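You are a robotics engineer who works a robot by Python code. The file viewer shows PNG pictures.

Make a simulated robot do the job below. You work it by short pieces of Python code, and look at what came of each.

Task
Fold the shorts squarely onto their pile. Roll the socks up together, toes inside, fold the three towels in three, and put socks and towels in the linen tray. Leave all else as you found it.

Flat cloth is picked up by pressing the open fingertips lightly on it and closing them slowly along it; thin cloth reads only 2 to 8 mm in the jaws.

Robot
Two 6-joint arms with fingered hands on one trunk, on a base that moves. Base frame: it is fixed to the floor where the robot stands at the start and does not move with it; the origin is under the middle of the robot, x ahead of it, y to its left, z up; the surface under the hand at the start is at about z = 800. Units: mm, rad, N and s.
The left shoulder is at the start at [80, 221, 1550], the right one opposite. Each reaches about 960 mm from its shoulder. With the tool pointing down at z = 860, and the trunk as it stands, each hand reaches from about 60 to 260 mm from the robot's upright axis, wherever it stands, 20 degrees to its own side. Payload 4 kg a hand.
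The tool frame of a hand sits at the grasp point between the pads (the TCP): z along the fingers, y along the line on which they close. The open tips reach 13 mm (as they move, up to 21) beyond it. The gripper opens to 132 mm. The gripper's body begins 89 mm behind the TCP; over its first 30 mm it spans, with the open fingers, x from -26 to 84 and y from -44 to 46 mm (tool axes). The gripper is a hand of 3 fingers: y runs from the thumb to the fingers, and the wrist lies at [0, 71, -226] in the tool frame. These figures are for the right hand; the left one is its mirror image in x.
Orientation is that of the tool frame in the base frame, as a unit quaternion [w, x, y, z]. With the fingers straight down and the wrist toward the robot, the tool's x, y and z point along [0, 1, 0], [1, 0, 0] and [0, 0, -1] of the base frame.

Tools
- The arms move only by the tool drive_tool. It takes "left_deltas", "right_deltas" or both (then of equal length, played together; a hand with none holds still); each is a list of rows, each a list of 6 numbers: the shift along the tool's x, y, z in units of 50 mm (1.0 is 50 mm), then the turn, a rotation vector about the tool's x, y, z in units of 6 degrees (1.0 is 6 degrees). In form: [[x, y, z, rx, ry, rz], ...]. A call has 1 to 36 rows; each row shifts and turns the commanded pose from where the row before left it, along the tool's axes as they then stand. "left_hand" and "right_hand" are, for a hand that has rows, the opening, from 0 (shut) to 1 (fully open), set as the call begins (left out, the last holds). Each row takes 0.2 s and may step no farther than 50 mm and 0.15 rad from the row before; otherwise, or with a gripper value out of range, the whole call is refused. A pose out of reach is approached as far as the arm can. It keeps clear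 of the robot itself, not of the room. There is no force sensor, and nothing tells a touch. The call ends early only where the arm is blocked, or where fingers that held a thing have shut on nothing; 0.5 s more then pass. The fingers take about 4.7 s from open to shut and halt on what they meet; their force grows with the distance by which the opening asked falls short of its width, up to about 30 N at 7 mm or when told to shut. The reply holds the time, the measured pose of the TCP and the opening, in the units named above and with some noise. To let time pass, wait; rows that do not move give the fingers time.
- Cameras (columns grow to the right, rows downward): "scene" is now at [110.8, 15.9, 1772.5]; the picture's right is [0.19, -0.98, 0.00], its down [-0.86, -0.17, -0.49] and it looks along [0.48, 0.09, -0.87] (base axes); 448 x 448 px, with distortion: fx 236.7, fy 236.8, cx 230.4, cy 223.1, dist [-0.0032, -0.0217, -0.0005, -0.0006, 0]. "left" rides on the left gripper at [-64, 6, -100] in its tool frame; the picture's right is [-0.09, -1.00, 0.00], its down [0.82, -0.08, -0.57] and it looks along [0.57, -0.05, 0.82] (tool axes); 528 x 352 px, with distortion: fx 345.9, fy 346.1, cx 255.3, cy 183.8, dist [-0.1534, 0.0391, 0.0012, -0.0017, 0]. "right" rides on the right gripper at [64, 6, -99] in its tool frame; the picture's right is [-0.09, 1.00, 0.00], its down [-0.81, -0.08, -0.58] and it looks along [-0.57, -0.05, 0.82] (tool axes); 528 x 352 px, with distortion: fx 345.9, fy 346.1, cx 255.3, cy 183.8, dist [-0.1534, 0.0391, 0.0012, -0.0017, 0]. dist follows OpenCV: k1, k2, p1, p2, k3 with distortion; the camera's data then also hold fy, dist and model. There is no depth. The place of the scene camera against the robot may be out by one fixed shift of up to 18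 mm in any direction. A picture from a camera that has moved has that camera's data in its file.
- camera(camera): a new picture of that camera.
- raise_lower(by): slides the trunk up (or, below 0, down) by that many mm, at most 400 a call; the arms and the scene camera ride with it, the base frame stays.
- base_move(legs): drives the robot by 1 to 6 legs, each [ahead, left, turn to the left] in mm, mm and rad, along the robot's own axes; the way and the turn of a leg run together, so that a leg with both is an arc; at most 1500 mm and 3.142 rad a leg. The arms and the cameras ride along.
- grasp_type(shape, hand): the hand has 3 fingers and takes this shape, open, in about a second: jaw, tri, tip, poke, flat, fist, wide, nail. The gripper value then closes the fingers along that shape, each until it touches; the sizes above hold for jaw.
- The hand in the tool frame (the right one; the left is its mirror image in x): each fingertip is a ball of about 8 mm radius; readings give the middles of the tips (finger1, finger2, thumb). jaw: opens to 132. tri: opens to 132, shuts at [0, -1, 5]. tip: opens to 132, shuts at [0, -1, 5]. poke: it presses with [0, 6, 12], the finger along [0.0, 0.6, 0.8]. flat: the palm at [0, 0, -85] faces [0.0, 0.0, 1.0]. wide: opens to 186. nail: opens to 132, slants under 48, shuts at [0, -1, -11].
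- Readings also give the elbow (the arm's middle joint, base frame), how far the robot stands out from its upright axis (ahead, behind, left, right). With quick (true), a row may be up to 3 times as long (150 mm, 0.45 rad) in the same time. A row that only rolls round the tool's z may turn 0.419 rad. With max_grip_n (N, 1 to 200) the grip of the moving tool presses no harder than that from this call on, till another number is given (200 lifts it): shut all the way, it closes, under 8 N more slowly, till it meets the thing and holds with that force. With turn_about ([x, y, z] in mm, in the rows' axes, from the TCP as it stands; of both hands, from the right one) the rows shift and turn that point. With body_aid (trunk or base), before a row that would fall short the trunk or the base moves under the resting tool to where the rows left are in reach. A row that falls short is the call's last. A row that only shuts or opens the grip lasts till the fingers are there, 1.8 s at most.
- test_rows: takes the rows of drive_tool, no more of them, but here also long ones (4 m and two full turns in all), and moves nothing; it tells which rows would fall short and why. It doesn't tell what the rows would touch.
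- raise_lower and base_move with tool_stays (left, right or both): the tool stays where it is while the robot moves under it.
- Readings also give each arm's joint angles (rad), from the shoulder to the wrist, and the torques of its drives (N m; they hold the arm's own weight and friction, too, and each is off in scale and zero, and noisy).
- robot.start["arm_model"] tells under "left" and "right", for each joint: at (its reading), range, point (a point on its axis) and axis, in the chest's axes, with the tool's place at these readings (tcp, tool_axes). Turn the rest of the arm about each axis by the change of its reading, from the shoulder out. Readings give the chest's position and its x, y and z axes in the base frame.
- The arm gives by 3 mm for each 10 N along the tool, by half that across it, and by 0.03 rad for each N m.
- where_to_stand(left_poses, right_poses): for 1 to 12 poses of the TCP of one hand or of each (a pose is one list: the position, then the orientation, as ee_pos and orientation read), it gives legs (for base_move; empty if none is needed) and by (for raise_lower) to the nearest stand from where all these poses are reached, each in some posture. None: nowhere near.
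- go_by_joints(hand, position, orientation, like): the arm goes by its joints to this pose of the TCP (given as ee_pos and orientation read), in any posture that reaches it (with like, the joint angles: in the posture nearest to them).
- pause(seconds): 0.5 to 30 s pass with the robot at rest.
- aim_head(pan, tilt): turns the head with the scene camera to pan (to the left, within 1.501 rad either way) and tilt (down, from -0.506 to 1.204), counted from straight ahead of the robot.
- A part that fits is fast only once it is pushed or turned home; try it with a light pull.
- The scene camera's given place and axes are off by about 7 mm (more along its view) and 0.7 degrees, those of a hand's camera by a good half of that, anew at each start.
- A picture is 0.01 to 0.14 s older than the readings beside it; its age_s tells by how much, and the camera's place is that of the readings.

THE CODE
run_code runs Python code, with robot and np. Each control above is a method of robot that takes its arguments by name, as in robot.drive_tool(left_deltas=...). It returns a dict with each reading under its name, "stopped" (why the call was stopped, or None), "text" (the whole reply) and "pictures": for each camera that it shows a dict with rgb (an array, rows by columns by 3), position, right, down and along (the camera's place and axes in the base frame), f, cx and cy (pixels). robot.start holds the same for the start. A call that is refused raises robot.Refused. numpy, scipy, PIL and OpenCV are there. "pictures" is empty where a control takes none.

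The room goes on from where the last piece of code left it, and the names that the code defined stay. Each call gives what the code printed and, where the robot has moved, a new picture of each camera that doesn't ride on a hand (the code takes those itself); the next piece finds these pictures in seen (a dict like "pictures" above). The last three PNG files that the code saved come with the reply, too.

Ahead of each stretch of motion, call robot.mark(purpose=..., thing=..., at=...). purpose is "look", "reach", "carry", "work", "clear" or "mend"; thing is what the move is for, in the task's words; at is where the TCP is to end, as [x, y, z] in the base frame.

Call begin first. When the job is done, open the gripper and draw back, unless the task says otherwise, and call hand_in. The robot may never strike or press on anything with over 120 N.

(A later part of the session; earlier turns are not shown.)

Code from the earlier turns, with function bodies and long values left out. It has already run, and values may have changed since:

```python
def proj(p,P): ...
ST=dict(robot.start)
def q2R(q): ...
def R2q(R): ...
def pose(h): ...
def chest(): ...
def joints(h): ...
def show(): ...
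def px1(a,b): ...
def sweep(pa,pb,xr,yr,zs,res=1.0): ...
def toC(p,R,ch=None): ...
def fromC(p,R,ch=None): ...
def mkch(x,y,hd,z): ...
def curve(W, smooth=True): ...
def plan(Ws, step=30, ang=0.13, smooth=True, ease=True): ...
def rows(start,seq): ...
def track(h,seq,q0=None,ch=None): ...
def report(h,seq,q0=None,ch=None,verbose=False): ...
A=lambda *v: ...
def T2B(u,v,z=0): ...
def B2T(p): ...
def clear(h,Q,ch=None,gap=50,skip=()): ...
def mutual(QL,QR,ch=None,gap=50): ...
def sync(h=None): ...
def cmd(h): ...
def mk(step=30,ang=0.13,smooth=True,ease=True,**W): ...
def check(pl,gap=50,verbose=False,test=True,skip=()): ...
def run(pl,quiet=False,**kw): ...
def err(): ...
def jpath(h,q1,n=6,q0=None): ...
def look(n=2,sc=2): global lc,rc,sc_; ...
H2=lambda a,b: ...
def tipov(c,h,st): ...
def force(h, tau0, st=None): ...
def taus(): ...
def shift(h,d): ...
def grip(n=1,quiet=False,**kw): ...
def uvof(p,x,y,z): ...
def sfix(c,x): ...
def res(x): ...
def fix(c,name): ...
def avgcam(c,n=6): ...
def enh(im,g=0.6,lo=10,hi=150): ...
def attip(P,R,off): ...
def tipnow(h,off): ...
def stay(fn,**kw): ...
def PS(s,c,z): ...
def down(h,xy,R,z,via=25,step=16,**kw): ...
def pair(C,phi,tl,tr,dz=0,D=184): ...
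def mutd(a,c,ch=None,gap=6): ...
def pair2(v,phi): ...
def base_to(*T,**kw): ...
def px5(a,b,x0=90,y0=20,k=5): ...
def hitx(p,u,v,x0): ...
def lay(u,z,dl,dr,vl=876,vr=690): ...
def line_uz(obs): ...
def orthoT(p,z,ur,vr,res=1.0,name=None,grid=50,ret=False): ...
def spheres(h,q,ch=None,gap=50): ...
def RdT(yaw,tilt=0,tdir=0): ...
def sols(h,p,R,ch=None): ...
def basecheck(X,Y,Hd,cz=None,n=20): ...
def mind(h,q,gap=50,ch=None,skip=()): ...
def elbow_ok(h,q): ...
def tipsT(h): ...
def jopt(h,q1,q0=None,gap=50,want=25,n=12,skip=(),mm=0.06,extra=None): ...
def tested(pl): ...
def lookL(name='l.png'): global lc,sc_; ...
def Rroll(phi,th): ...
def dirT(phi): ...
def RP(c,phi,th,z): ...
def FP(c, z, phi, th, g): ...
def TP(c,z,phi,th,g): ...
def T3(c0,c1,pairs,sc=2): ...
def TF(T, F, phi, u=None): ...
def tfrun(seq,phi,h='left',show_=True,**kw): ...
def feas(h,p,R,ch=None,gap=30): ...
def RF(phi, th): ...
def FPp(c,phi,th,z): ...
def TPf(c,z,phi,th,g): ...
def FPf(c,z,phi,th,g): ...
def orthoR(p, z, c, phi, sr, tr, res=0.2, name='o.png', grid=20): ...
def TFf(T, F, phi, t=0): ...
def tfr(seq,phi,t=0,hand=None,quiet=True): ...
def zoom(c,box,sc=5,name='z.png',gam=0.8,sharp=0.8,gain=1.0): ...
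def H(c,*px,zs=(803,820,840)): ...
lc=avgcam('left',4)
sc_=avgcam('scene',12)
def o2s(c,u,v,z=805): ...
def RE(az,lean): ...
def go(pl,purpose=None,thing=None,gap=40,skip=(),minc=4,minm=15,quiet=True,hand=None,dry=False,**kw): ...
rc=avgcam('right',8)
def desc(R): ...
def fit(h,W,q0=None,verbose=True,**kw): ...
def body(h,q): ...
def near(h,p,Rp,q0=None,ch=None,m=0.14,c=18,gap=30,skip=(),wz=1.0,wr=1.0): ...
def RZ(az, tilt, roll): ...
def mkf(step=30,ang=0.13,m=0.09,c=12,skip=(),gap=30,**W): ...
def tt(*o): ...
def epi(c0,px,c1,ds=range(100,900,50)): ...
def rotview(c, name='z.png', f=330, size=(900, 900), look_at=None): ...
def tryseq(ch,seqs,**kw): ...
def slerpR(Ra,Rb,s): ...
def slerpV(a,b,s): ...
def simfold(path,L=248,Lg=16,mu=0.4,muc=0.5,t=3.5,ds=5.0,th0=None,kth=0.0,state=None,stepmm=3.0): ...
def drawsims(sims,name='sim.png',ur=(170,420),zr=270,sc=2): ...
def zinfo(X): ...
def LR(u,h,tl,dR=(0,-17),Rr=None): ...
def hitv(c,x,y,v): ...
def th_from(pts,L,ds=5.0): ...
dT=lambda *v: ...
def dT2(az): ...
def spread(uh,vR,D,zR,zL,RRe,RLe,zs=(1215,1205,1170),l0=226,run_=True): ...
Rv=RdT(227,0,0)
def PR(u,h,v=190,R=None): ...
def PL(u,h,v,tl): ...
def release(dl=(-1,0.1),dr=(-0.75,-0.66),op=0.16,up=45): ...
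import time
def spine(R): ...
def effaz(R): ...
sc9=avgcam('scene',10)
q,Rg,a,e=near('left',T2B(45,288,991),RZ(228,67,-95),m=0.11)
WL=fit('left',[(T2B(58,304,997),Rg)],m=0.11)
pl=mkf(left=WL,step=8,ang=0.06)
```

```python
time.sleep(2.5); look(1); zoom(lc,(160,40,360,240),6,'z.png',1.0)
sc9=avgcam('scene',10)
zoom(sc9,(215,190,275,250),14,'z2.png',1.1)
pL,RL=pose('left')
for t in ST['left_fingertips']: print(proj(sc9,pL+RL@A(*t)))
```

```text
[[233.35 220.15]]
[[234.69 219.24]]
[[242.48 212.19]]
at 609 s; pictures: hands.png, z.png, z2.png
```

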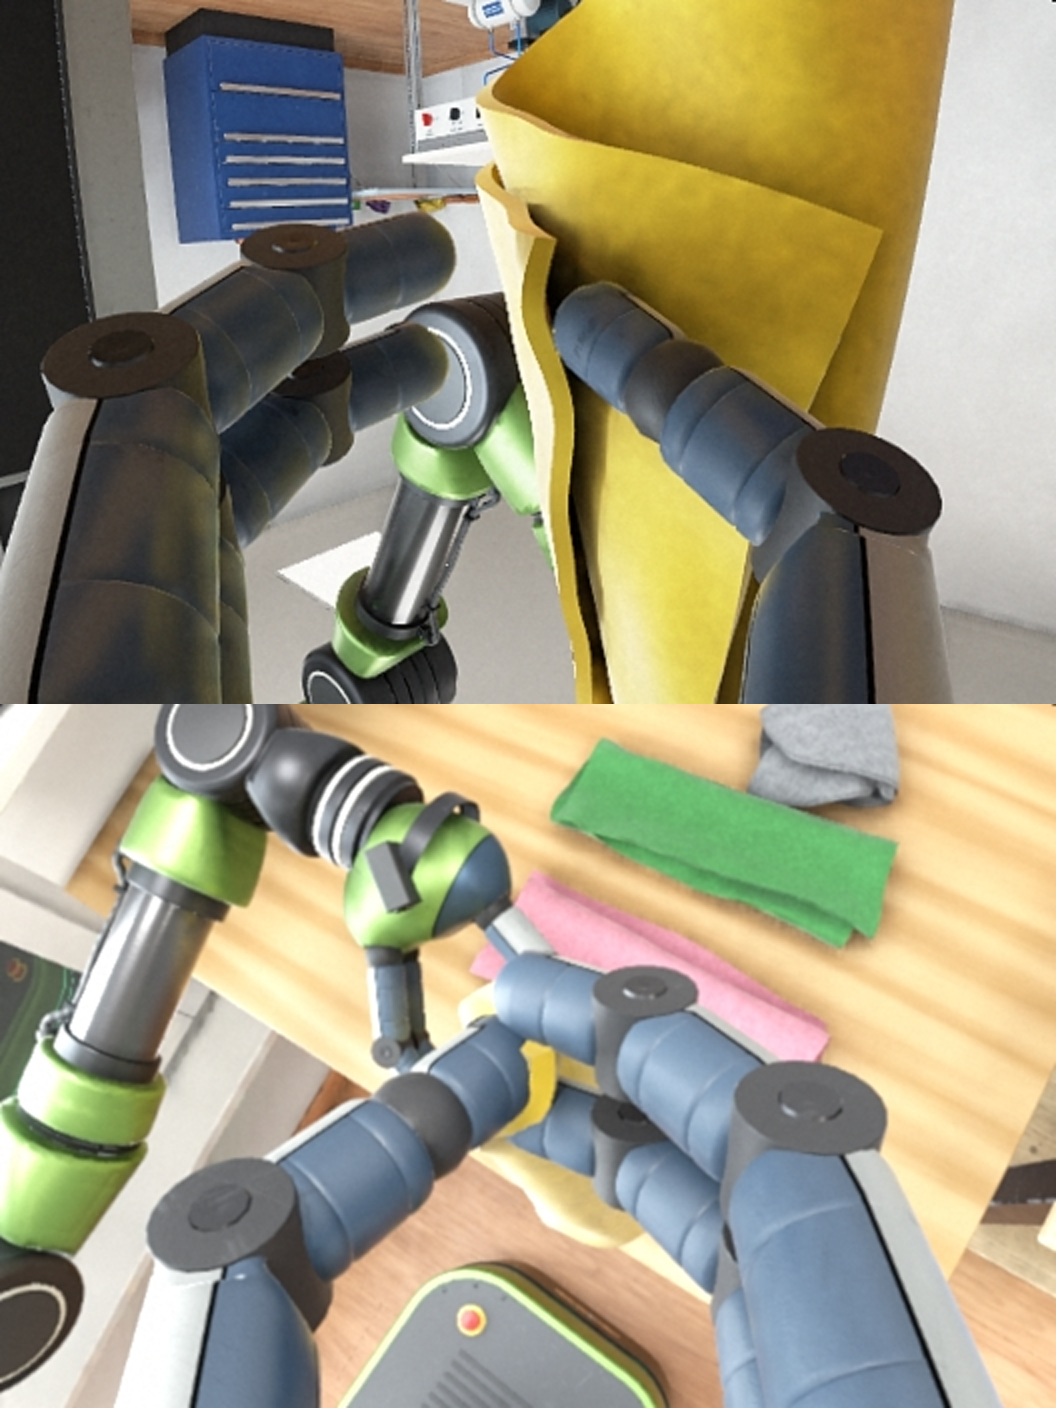

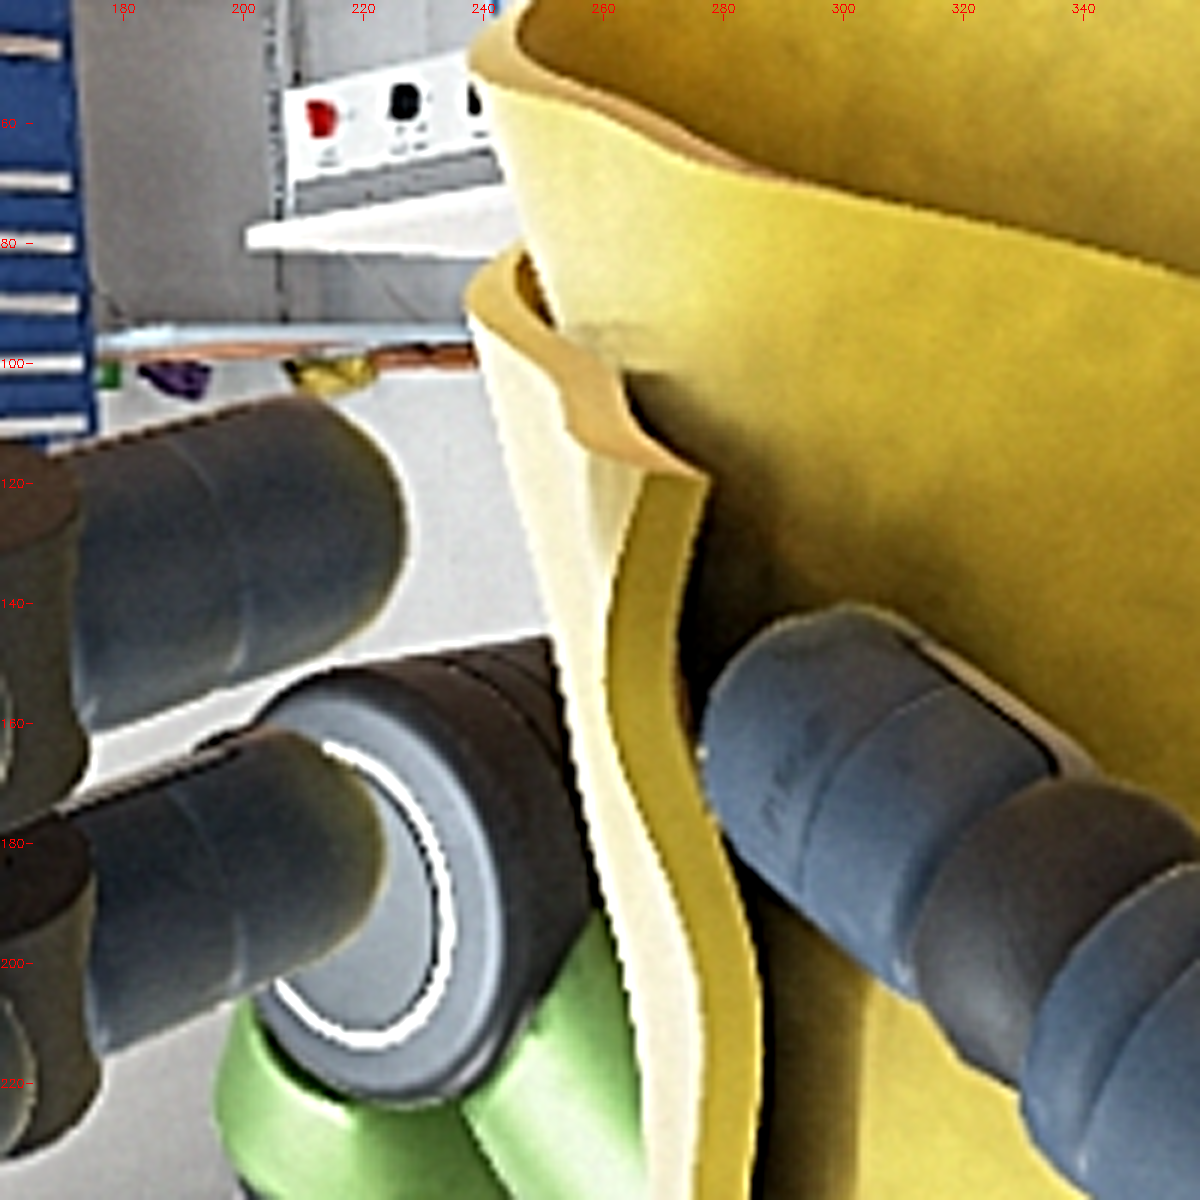

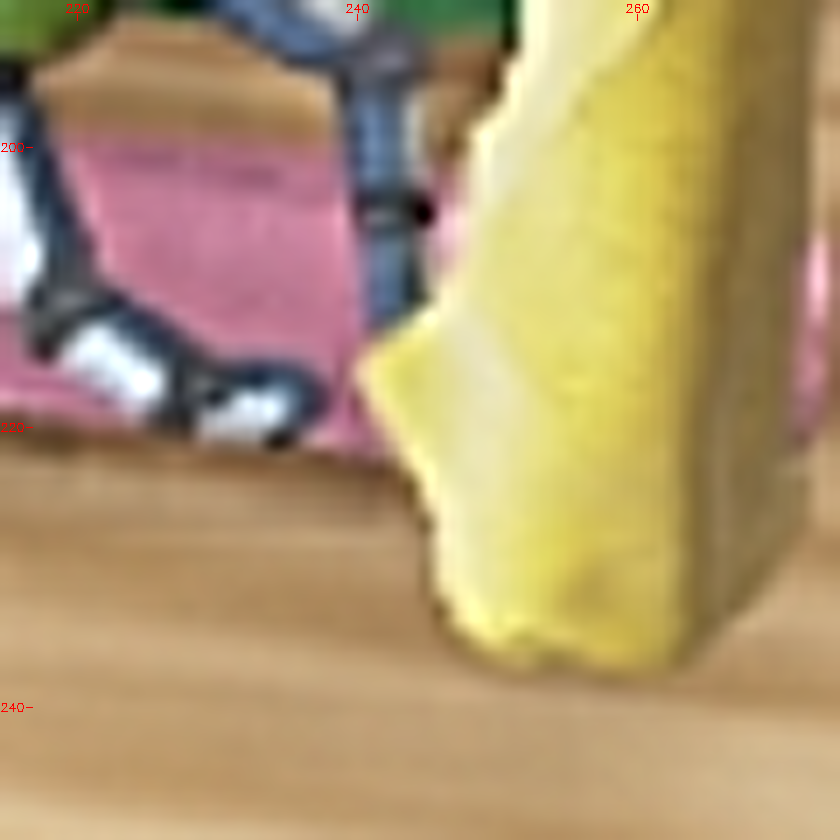

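```python
pL,RL=cmd('left')
WL=fit('left',[(pL+RL@A(1,-3,5),RL),(pL+RL@A(3,-2,24),RL)],m=0.1)
pl=mkf(left=WL,step=6,ang=0.06)
go(pl,'reach','towels',gap=25)
time.sleep(1.5); look(1); zoom(lc,(160,60,360,260),6,'z.png',1.0)
```

```text
left [ 57. 298. 996.] dev 0 e 0.0 z az 228 tilt 67 | y az 135 el -8 [ 0.08  0.3   1.4   1.36 -1.64  2.89]
  left [ 43. 286. 991.] dev 0 e 0.0 z az 228 tilt 67 | y az 135 el -8 [ 0.05  0.27  1.43  1.36 -1.61  2.89]
left n6 err 0.000 margin 0.11 clear 42@0
  mutual (187, 'hand6', 'tip', 5)
at 610 s; pictures: scene, hands.png, z.png
```

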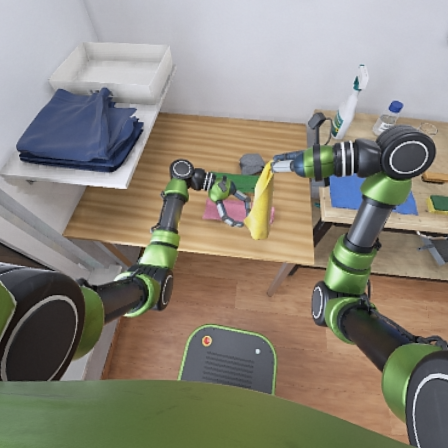

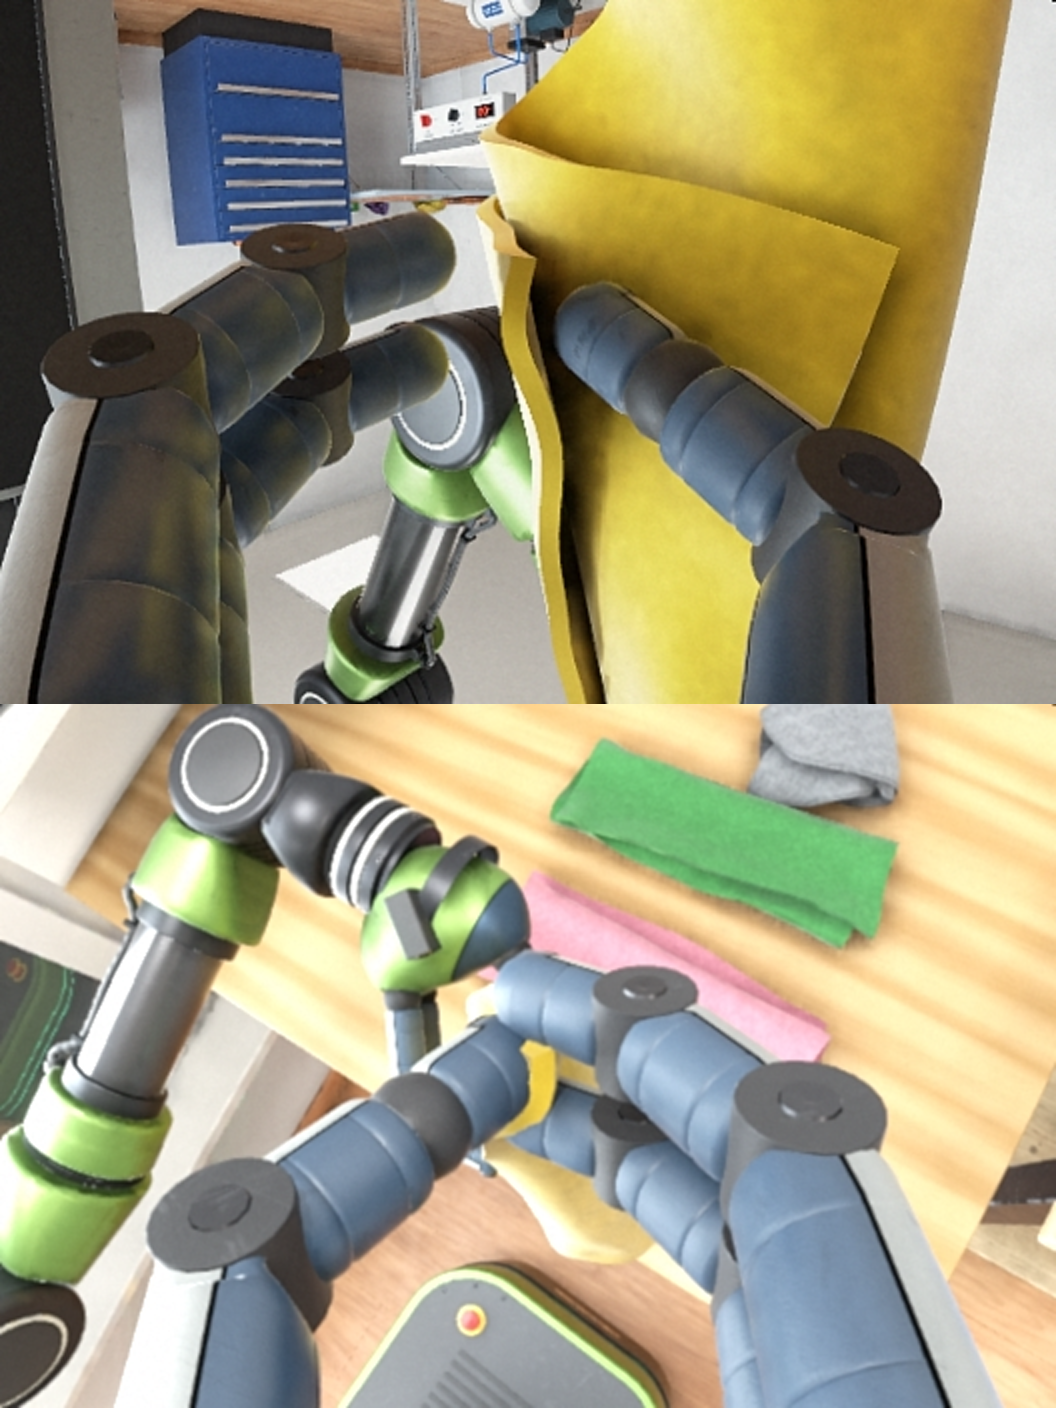

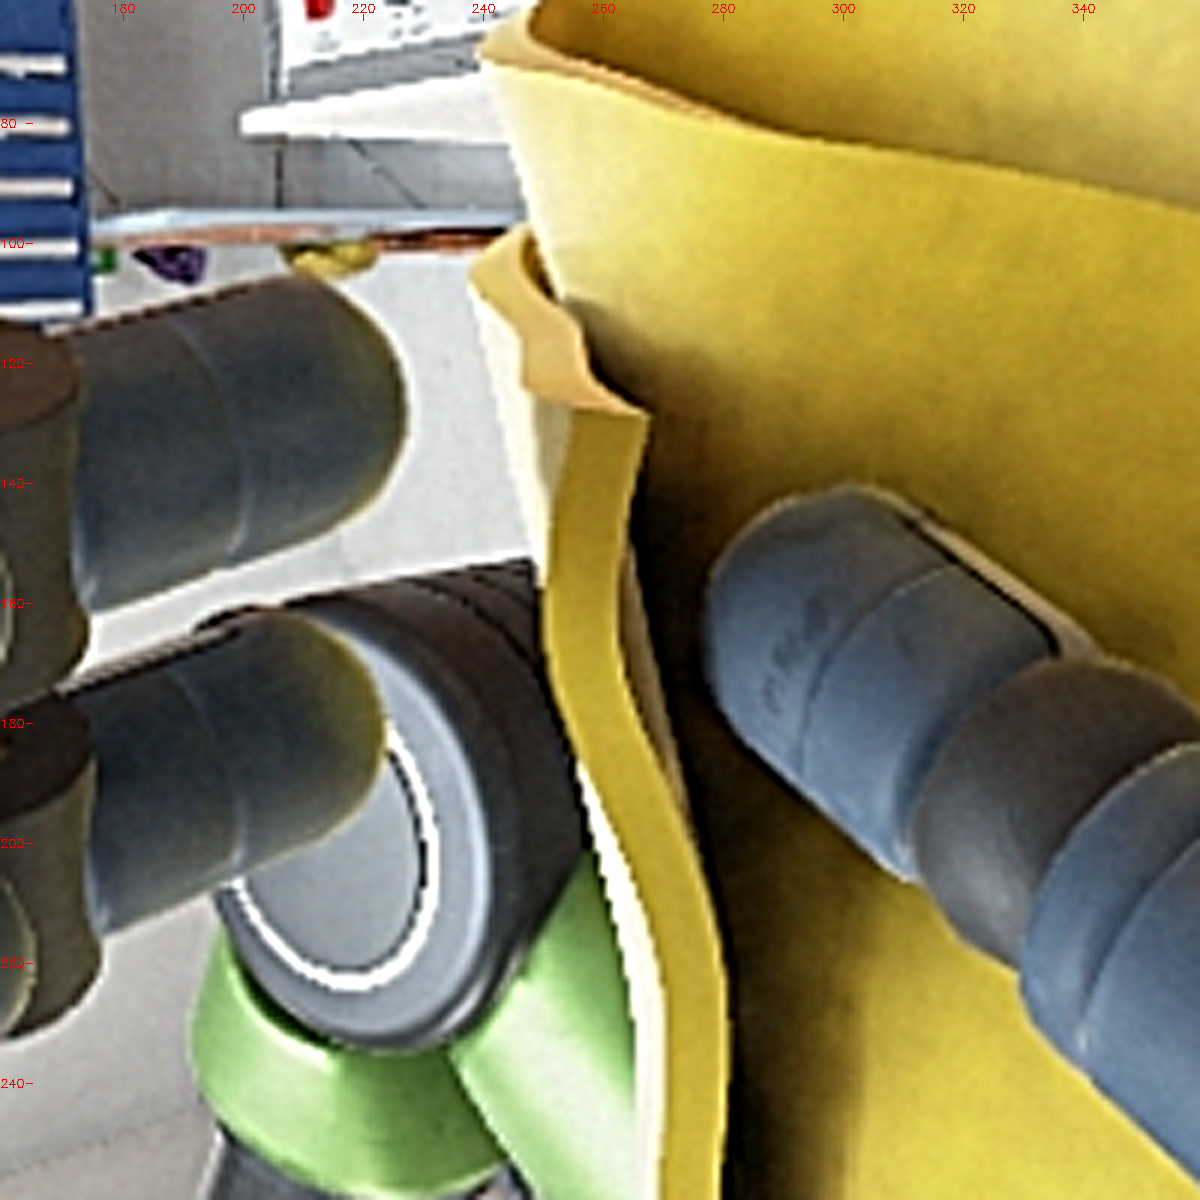

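```python
pL,RL=cmd('left')
WL=fit('left',[(pL+RL@A(1,1,16),RL)],m=0.1)
pl=mkf(left=WL,step=6,ang=0.06)
go(pl,'reach','towels',gap=25)
time.sleep(1.5); look(1); zoom(lc,(160,60,360,260),6,'z.png',1.0)
```

```text
left [ 33. 275. 985.] dev 0 e 0.0 z az 228 tilt 67 | y az 135 el -8 [ 0.03  0.24  1.46  1.36 -1.59  2.89]
left n4 err 0.000 margin 0.11 clear 61@0
  mutual (184, 'hand6', 'tip', 3)
at 612 s; pictures: scene, hands.png, z.png
```

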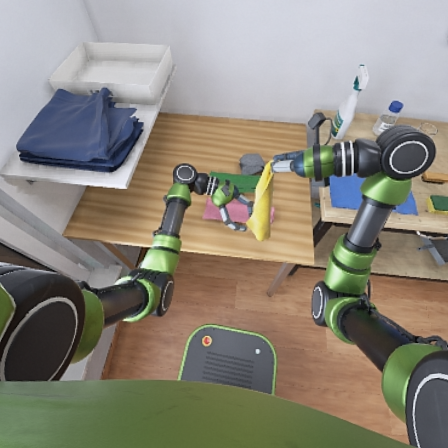

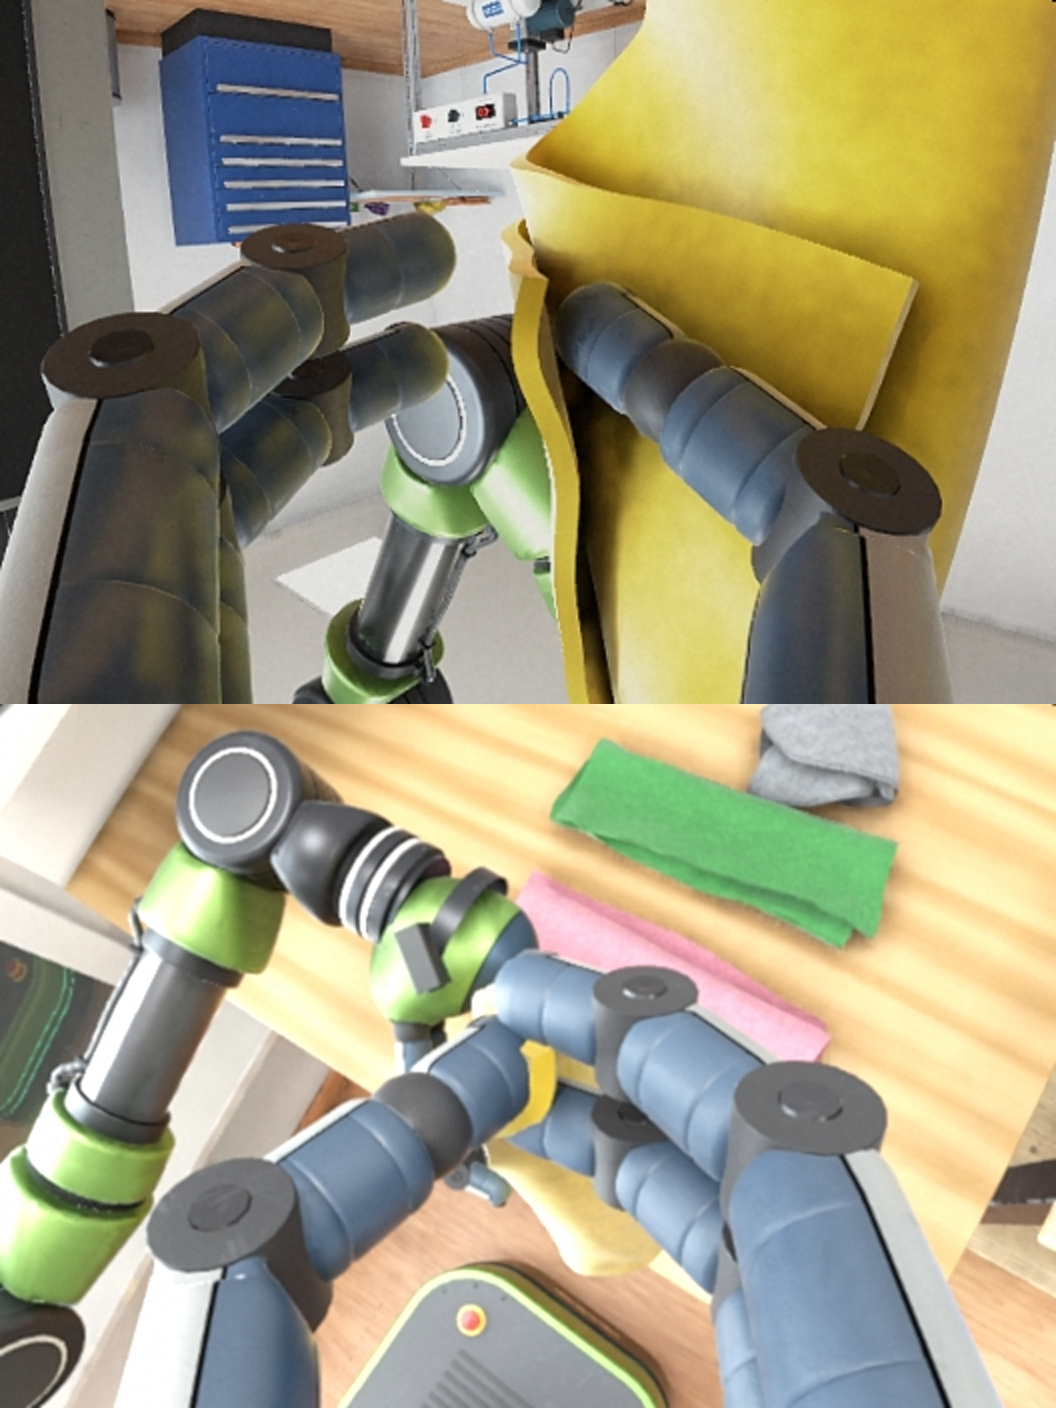

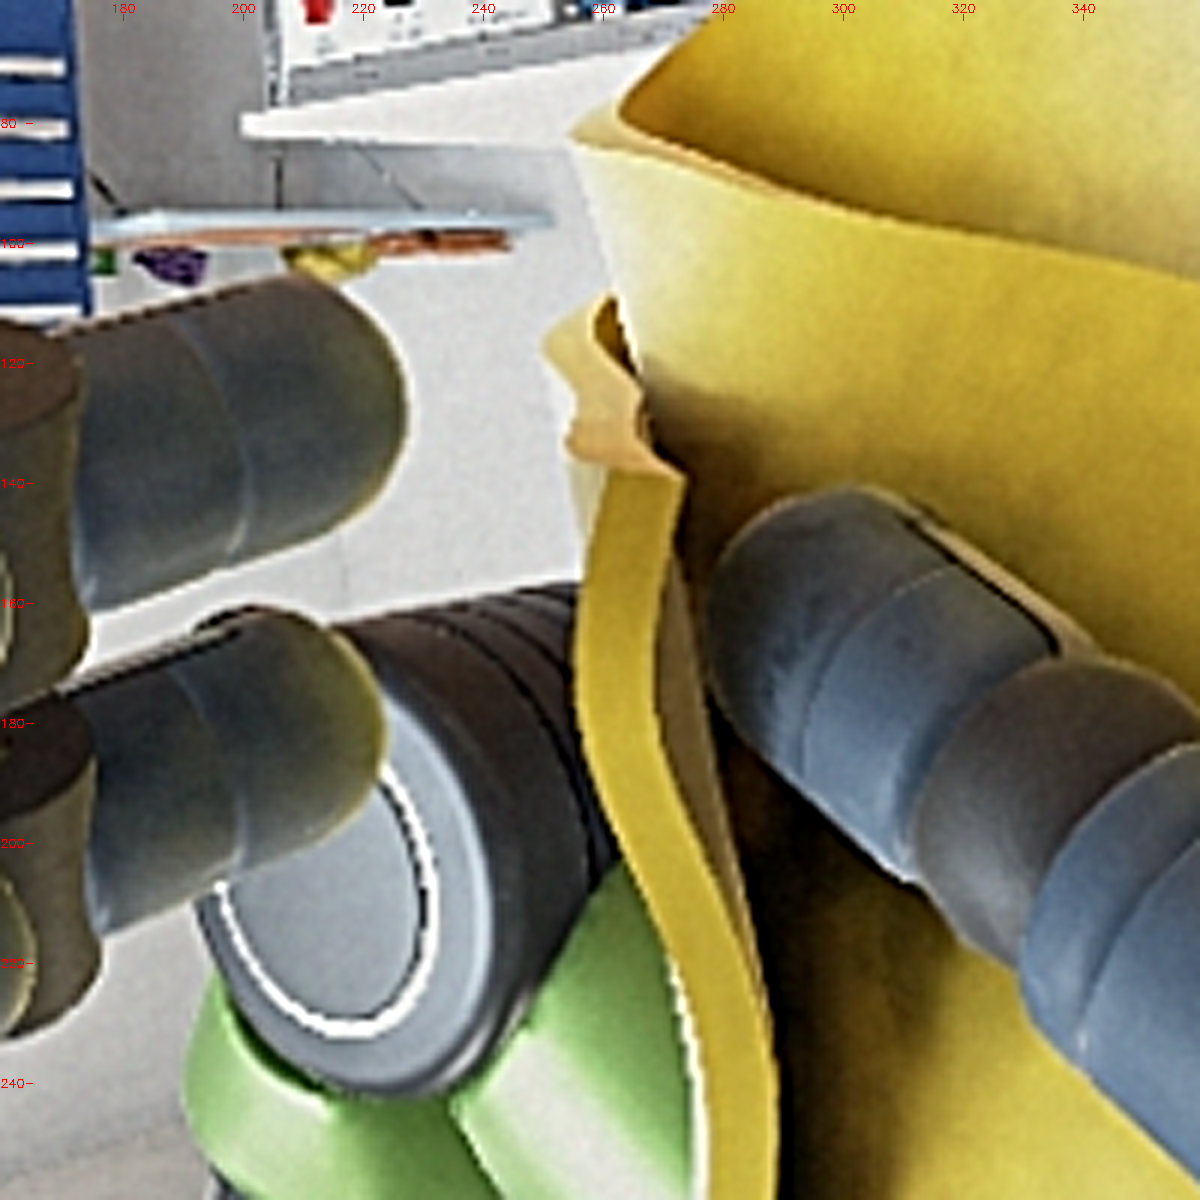

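```python
grip(2,left=0); look(1); zoom(lc,(160,60,360,260),6,'z.png',1.0)
```

```text
t 613.9 stopped None base [-12.1, -129.5, 0.004] chest [-9.0, -129.9, 1414.8]
left [459.0, -108.0, 985.5] gap 0.0 q [ 0.02  0.23  1.48  1.35 -1.58  2.91] tau [-0.21 13.13  7.82  0.85  0.12  0.12]
right [491.8, -157.4, 1228.7] gap 0.0 q [-0.02  0.36  2.32  1.39 -1.92  1.75] tau [ 0.66 13.93  5.56  0.41  0.91  0.24]
   left meas-cmd [-0.21 -3.75  0.32] rot [ 0.22 -0.12  0.4 ] tips [[-11.9, 5.6, 5.5], [12.1, 6.6, 5.6], [-0.1, -6.7, 4.5]]
   right meas-cmd [-0.14  4.22  0.46] rot [-0.86 -0.15  0.14] tips [[11.5, 3.7, 6.2], [-12.6, 0.6, 3.3], [0.9, -4.1, 1.4]]
at 616 s; pictures: scene, hands.png, z.png
```

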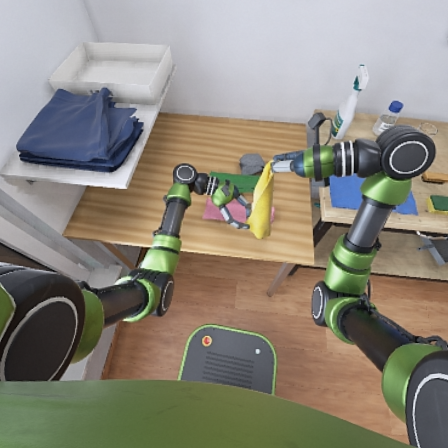

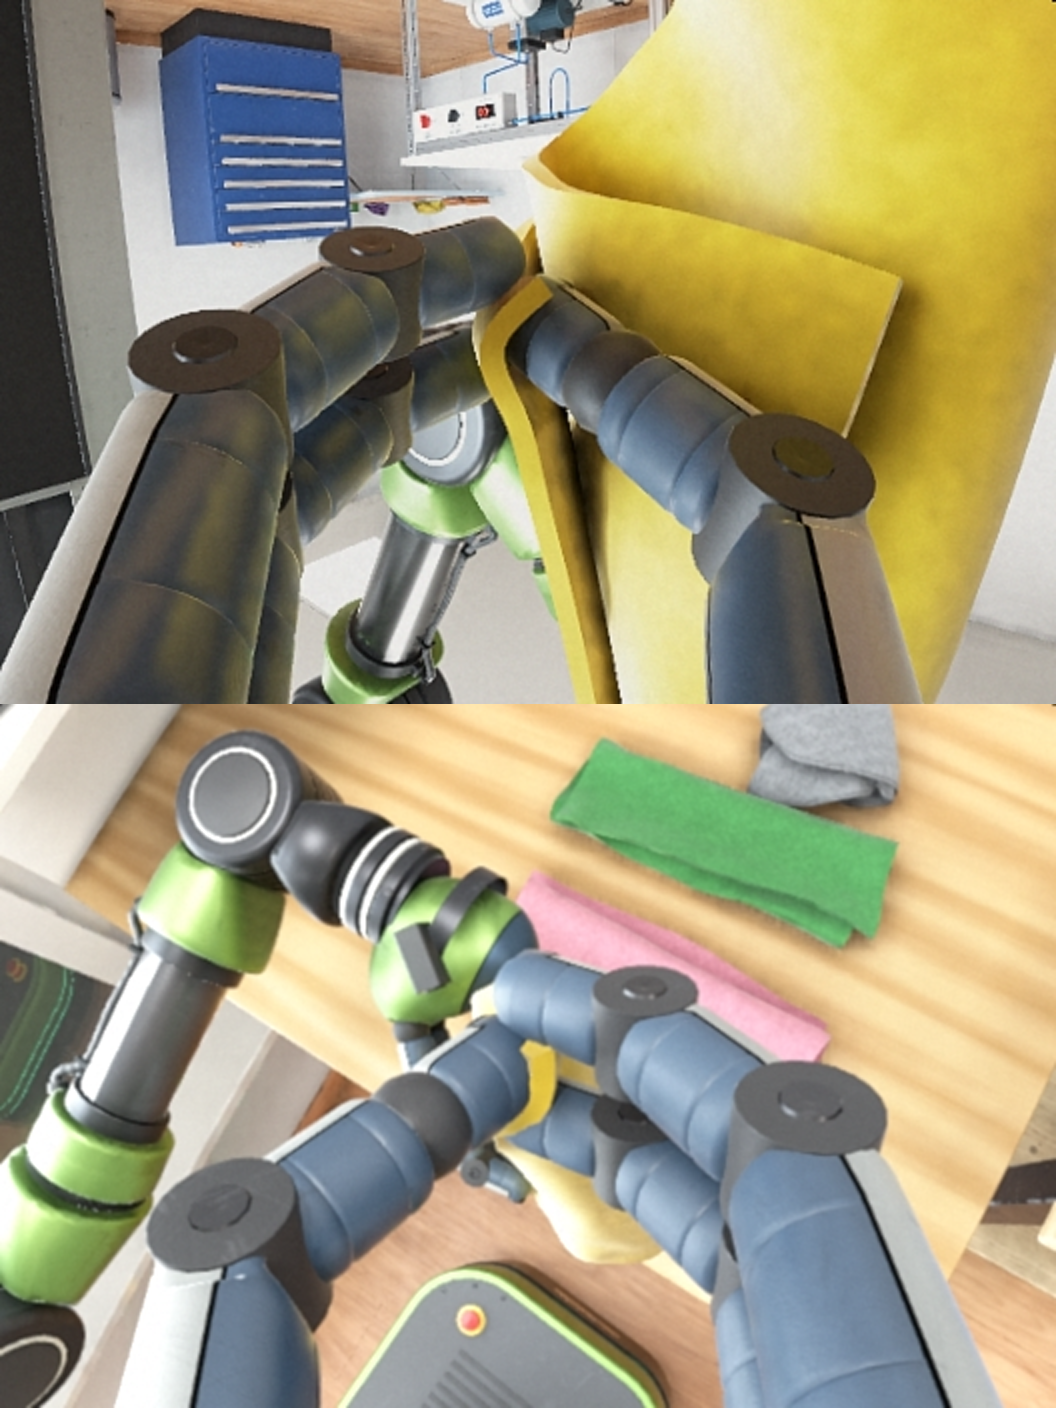

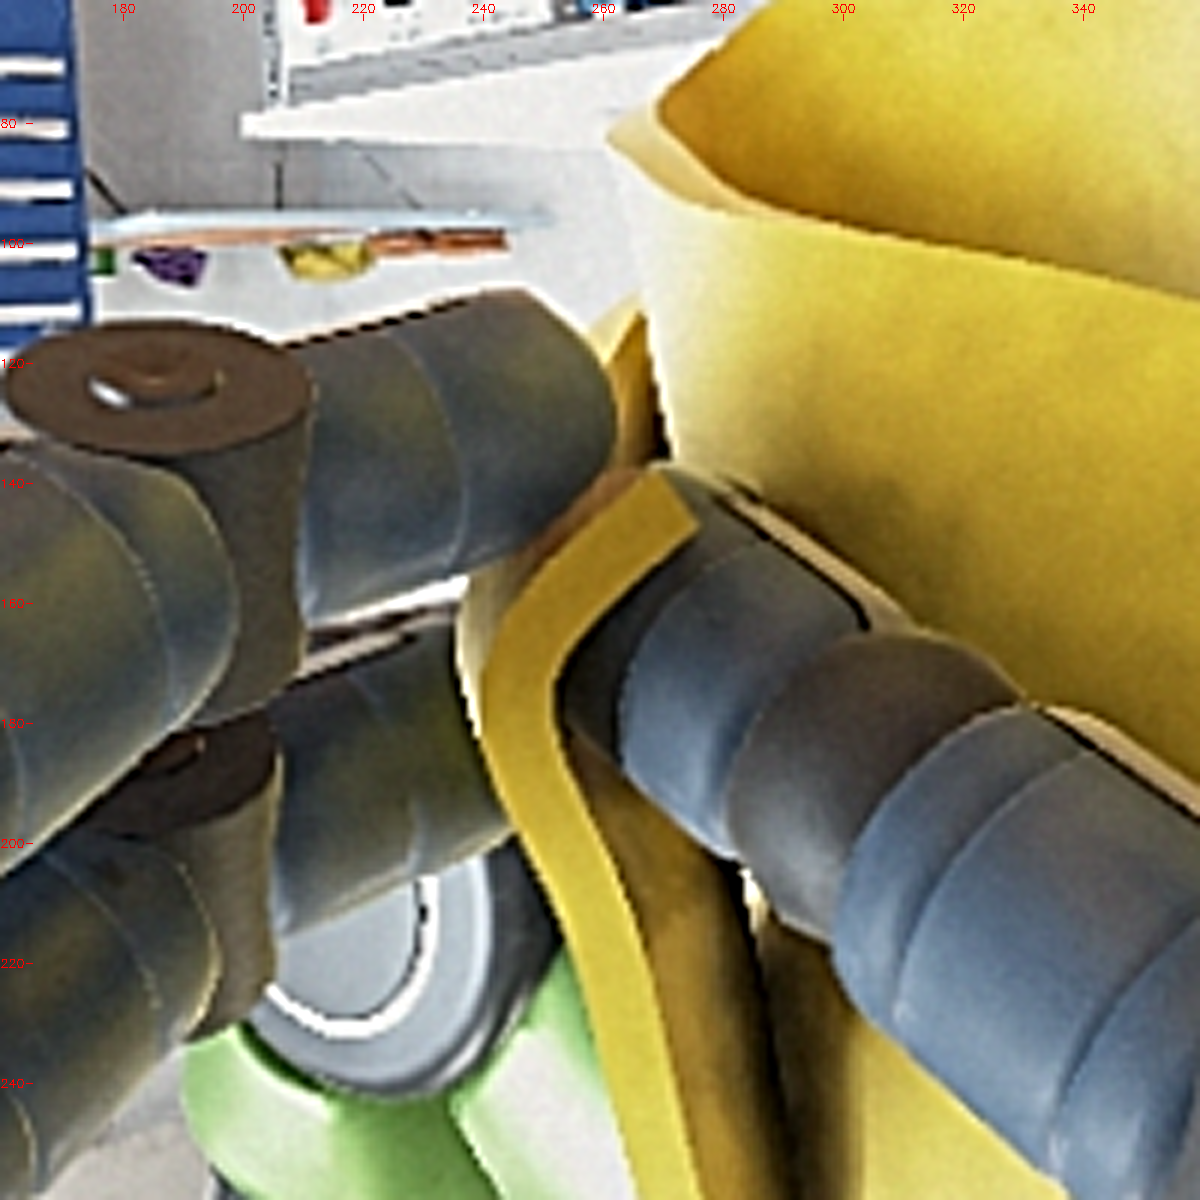

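```python
RLv=RdT(148,0,0)
pl=spread(112,188,240,1120,1118,Rv,RLv,zs=(1222,1205,1170))
go(pl,dry=True,gap=10)
for h in pl:
    Q,E=track(h,pl[h]); print(Q.round(2)[::3])
print([B2T(p).round(0).tolist() for p,R in pl['left'][::3]])
```

```text
left [  52.  331. 1033.] dev 10 e 0.0 z az 233 tilt 49 | y az 132 el -13 [ 0.11  0.24  1.75  1.22 -1.7   2.86]
  left [  70.  379. 1066.] dev 11 e 0.0 z az 238 tilt 30 | y az 133 el -9 [ 0.14  0.28  1.97  0.98 -1.79  2.86]
  left [  90.  415. 1093.] dev 7 e 0.0 z az 242 tilt 13 | y az 139 el -3 [ 0.09  0.33  2.11  0.67 -1.87  2.86]
  left [ 112.  428. 1118.] dev 2 e 0.0 z az 341 tilt 2 | y az 148 el -2 [-0.01  0.37  2.18  0.32 -1.87  2.86]
  right [  74.  209. 1222.] dev 0 e 0.0 z az 37 tilt 38 | y az 285 el -16 [-0.08  0.4   2.32  1.16 -1.87  2.06]
  right [  87.  202. 1205.] dev 0 e 0.0 z az 27 tilt 26 | y az 265 el -15 [-0.15  0.44  2.28  0.89 -1.89  2.34]
  right [  99.  195. 1170.] dev 0 e 0.0 z az 19 tilt 13 | y az 245 el -9 [-0.21  0.47  2.18  0.63 -1.89  2.55]
  right [ 112.  188. 1120.] dev 0 e 0.0 z az 57 tilt 0 | y az 227 el -0 [-0.25  0.47  2.01  0.41 -1.86  2.75]
[247, 237, 230, 226, 224, 224, 225, 227, 229, 231, 233, 234, 236, 239, 240]
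left n15 err 0.000 margin 0.11 clear 18@3; right n15 err 0.000 margin 0.11 clear 267@14
  mutual (149, 'hand6', 'hand6', 14)
[[ 0.04  0.24  1.5   1.34 -1.6   2.9 ]
 [ 0.11  0.24  1.74  1.23 -1.7   2.86]
 [ 0.14  0.27  1.94  1.02 -1.78  2.87]
 [ 0.11  0.32  2.07  0.77 -1.85  2.87]
 [ 0.04  0.35  2.16  0.48 -1.87  2.87]]
[[-0.02  0.36  2.31  1.37 -1.9   1.78]
 [-0.08  0.4   2.33  1.16 -1.87  2.06]
 [-0.14  0.44  2.29  0.93 -1.88  2.3 ]
 [-0.2   0.46  2.21  0.7  -1.89  2.49]
 [-0.24  0.47  2.09  0.5  -1.88  2.67]]
[[35.0, 283.0, 993.0], [52.0, 330.0, 1033.0], [67.0, 373.0, 1061.0], [84.0, 407.0, 1085.0], [102.0, 425.0, 1108.0]]
at 616 s; pictures: scene
```

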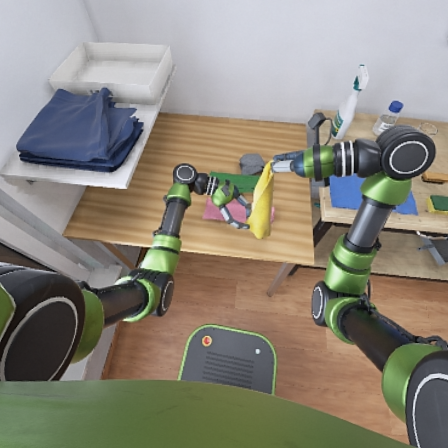

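```python
F=118; dF=F-235
ZR=[(240,290),(240,262),(203,232),(160,198),(115,165),(150,172),(185,157),(215,131),(232,106),(237,94),(215,76),(175,56),(148,33)]
for h,R0,v,q in (('right',Rv,188,np.array([-0.25,0.47,2.01,0.41,-1.86,2.75])),('left',RLv,428,np.array([-0.01,0.37,2.18,0.32,-1.87,2.86]))):
    for u,hh in ZR[::2]:
        q,R,a,e=near(h,T2B(u+dF,v,801+hh),R0,q,m=0.1); print(h,u+dF,hh,round(a),q.round(2))
go(pl,'work','towels',gap=10,hand='left')
show()
```

```text
right 123 290 0 [-0.24  0.44  1.95  0.4  -1.78  2.71]
right 86 232 0 [-0.26  0.27  2.02  0.39 -1.68  2.68]
right -2 165 0 [-0.31 -0.03  2.18  0.36 -1.53  2.67]
right 68 157 0 [-0.27  0.13  1.96  0.38 -1.49  2.61]
right 115 106 0 [-0.24  0.2   1.71  0.4  -1.34  2.53]
right 98 76 0 [-0.25  0.14  1.69  0.41 -1.27  2.5 ]
right 31 33 0 [-0.29 -0.04  1.79  0.4  -1.17  2.5 ]
left 123 290 0 [-0.01  0.35  2.11  0.31 -1.81  2.83]
left 86 232 0 [-0.02  0.16  2.16  0.3  -1.68  2.8 ]
left -2 165 0 [-0.04 -0.16  2.3   0.29 -1.5   2.76]
left 68 157 0 [-0.02  0.01  2.1   0.3  -1.47  2.74]
left 115 106 0 [-0.01  0.08  1.86  0.31 -1.31  2.68]
left 98 76 0 [-0.02  0.02  1.84  0.32 -1.24  2.65]
left 31 33 0 [-0.03 -0.17  1.91  0.33 -1.12  2.63]
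left n15 err 0.000 margin 0.11 clear 18@3; right n15 err 0.000 margin 0.11 clear 267@14
  mutual (149, 'hand6', 'hand6', 14)
t 619.4 stopped None base [-12.1, -129.5, 0.004] chest [-8.7, -129.4, 1414.8]
left [527.3, 50.2, 1119.4] gap 0.0 q [-0.03  0.37  2.2   0.3  -1.87  2.87] tau [-0.71 13.69  6.41  0.05  0.64 -0.06]
right [543.8, -182.5, 1120.7] gap 0.0 q [-0.26  0.47  2.02  0.39 -1.87  2.75] tau [ 1.46 16.62  6.42 -0.03  0.51  0.32]
at 620 s; pictures: scene
```

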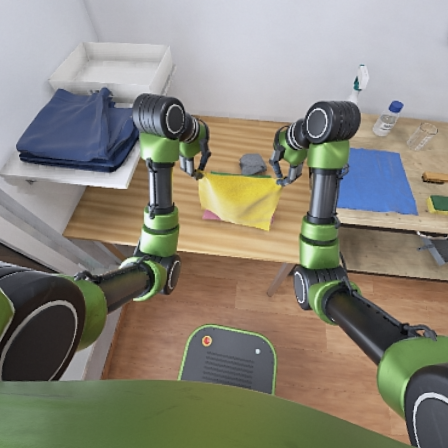

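```python
time.sleep(2.5); look(1); zoom(sc_,(150,110,330,280),5,'z.png',1.0)
```

```text
at 622 s; pictures: hands.png, z.png
```

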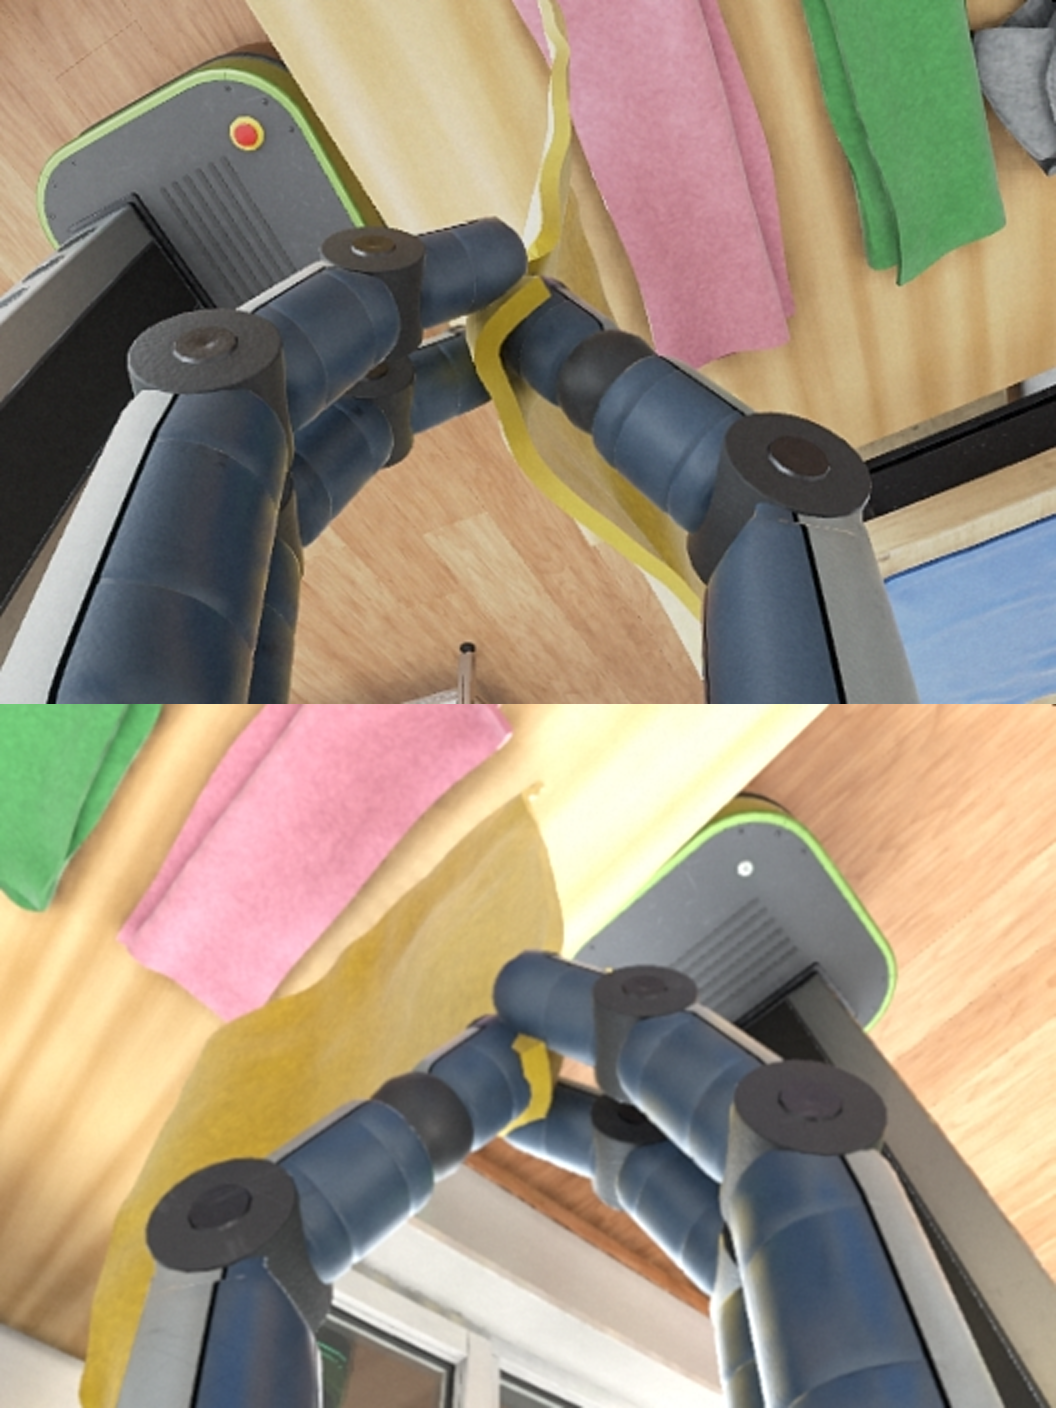

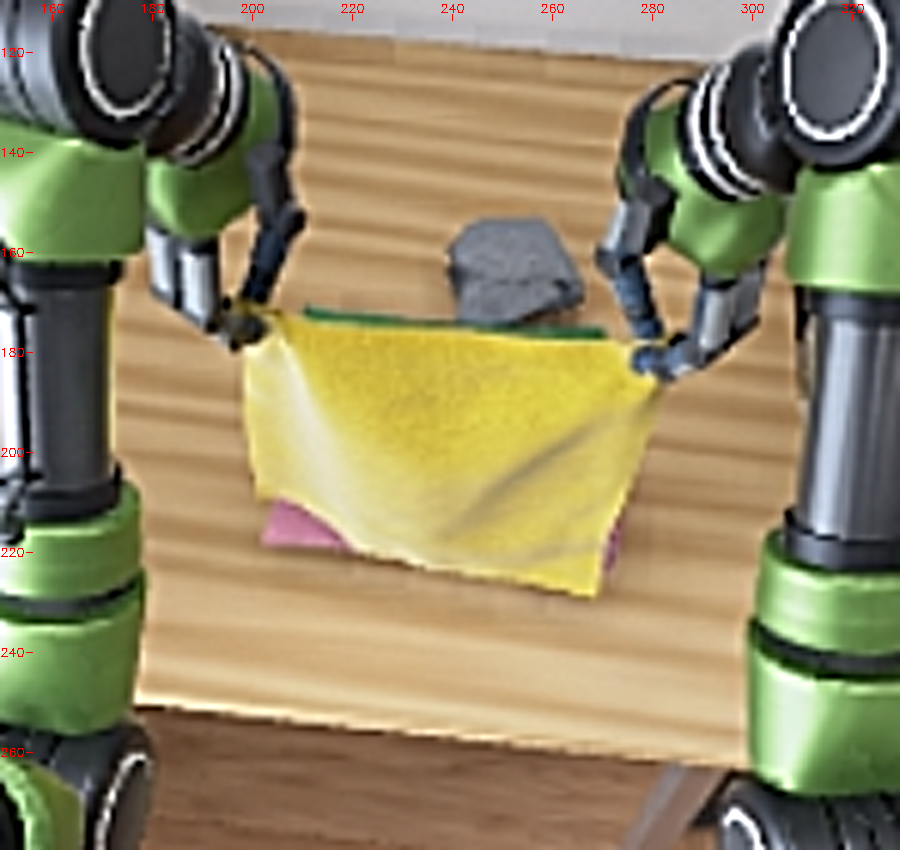

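```python
sc9=avgcam('scene',8); look(1)
tt((sc9,269,229),(rc,268,42))
H(sc9,(201,209),(208,210),(218,219),(238,224),(269,229),zs=(850,860,870))
H(sc9,(205,172.5),(240,176),(276,178.5),zs=(1105,1115,1125))
print(tipsT('left'),tipsT('right'))
print(proj(sc9,pose('left')[0]),proj(sc9,pose('right')[0]))
orthoT(rc,855,(0,300),(120,500),2.5,'o.png')
orthoT(lc,855,(0,300),(120,500),2.5,'o2.png')
```

```text
[ 97. 185. 857.] [2.8, 2.8] dist to R tcp 264
(201, 209) [[156.0, 451.0, 850.0], [150.0, 449.0, 860.0], [144.0, 447.0, 870.0]]
(208, 210) [[155.0, 423.0, 850.0], [149.0, 421.0, 860.0], [143.0, 419.0, 870.0]]
(218, 219) [[120.0, 378.0, 850.0], [114.0, 377.0, 860.0], [108.0, 376.0, 870.0]]
(238, 224) [[107.0, 300.0, 850.0], [102.0, 299.0, 860.0], [96.0, 299.0, 870.0]]
(269, 229) [[100.0, 182.0, 850.0], [95.0, 183.0, 860.0], [89.0, 184.0, 870.0]]
(205, 172.5) [[125.0, 406.0, 1105.0], [116.0, 404.0, 1115.0], [108.0, 402.0, 1125.0]]
(240, 176) [[124.0, 304.0, 1105.0], [116.0, 303.0, 1115.0], [108.0, 303.0, 1125.0]]
(276, 178.5) [[128.0, 200.0, 1105.0], [120.0, 202.0, 1115.0], [111.0, 203.0, 1125.0]]
[[ 112.3  437.9 1113.9]
 [  99.8  418.  1114. ]
 [ 115.9  422.5 1116. ]] [[ 117.6  180.9 1114.6]
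 [ 102.1  199.6 1117.3]
 [ 115.2  193.9 1119.3]]
[[197.29 172.31]] [[280.   179.71]]
at 622 s; pictures: hands.png, o.png, o2.png
```

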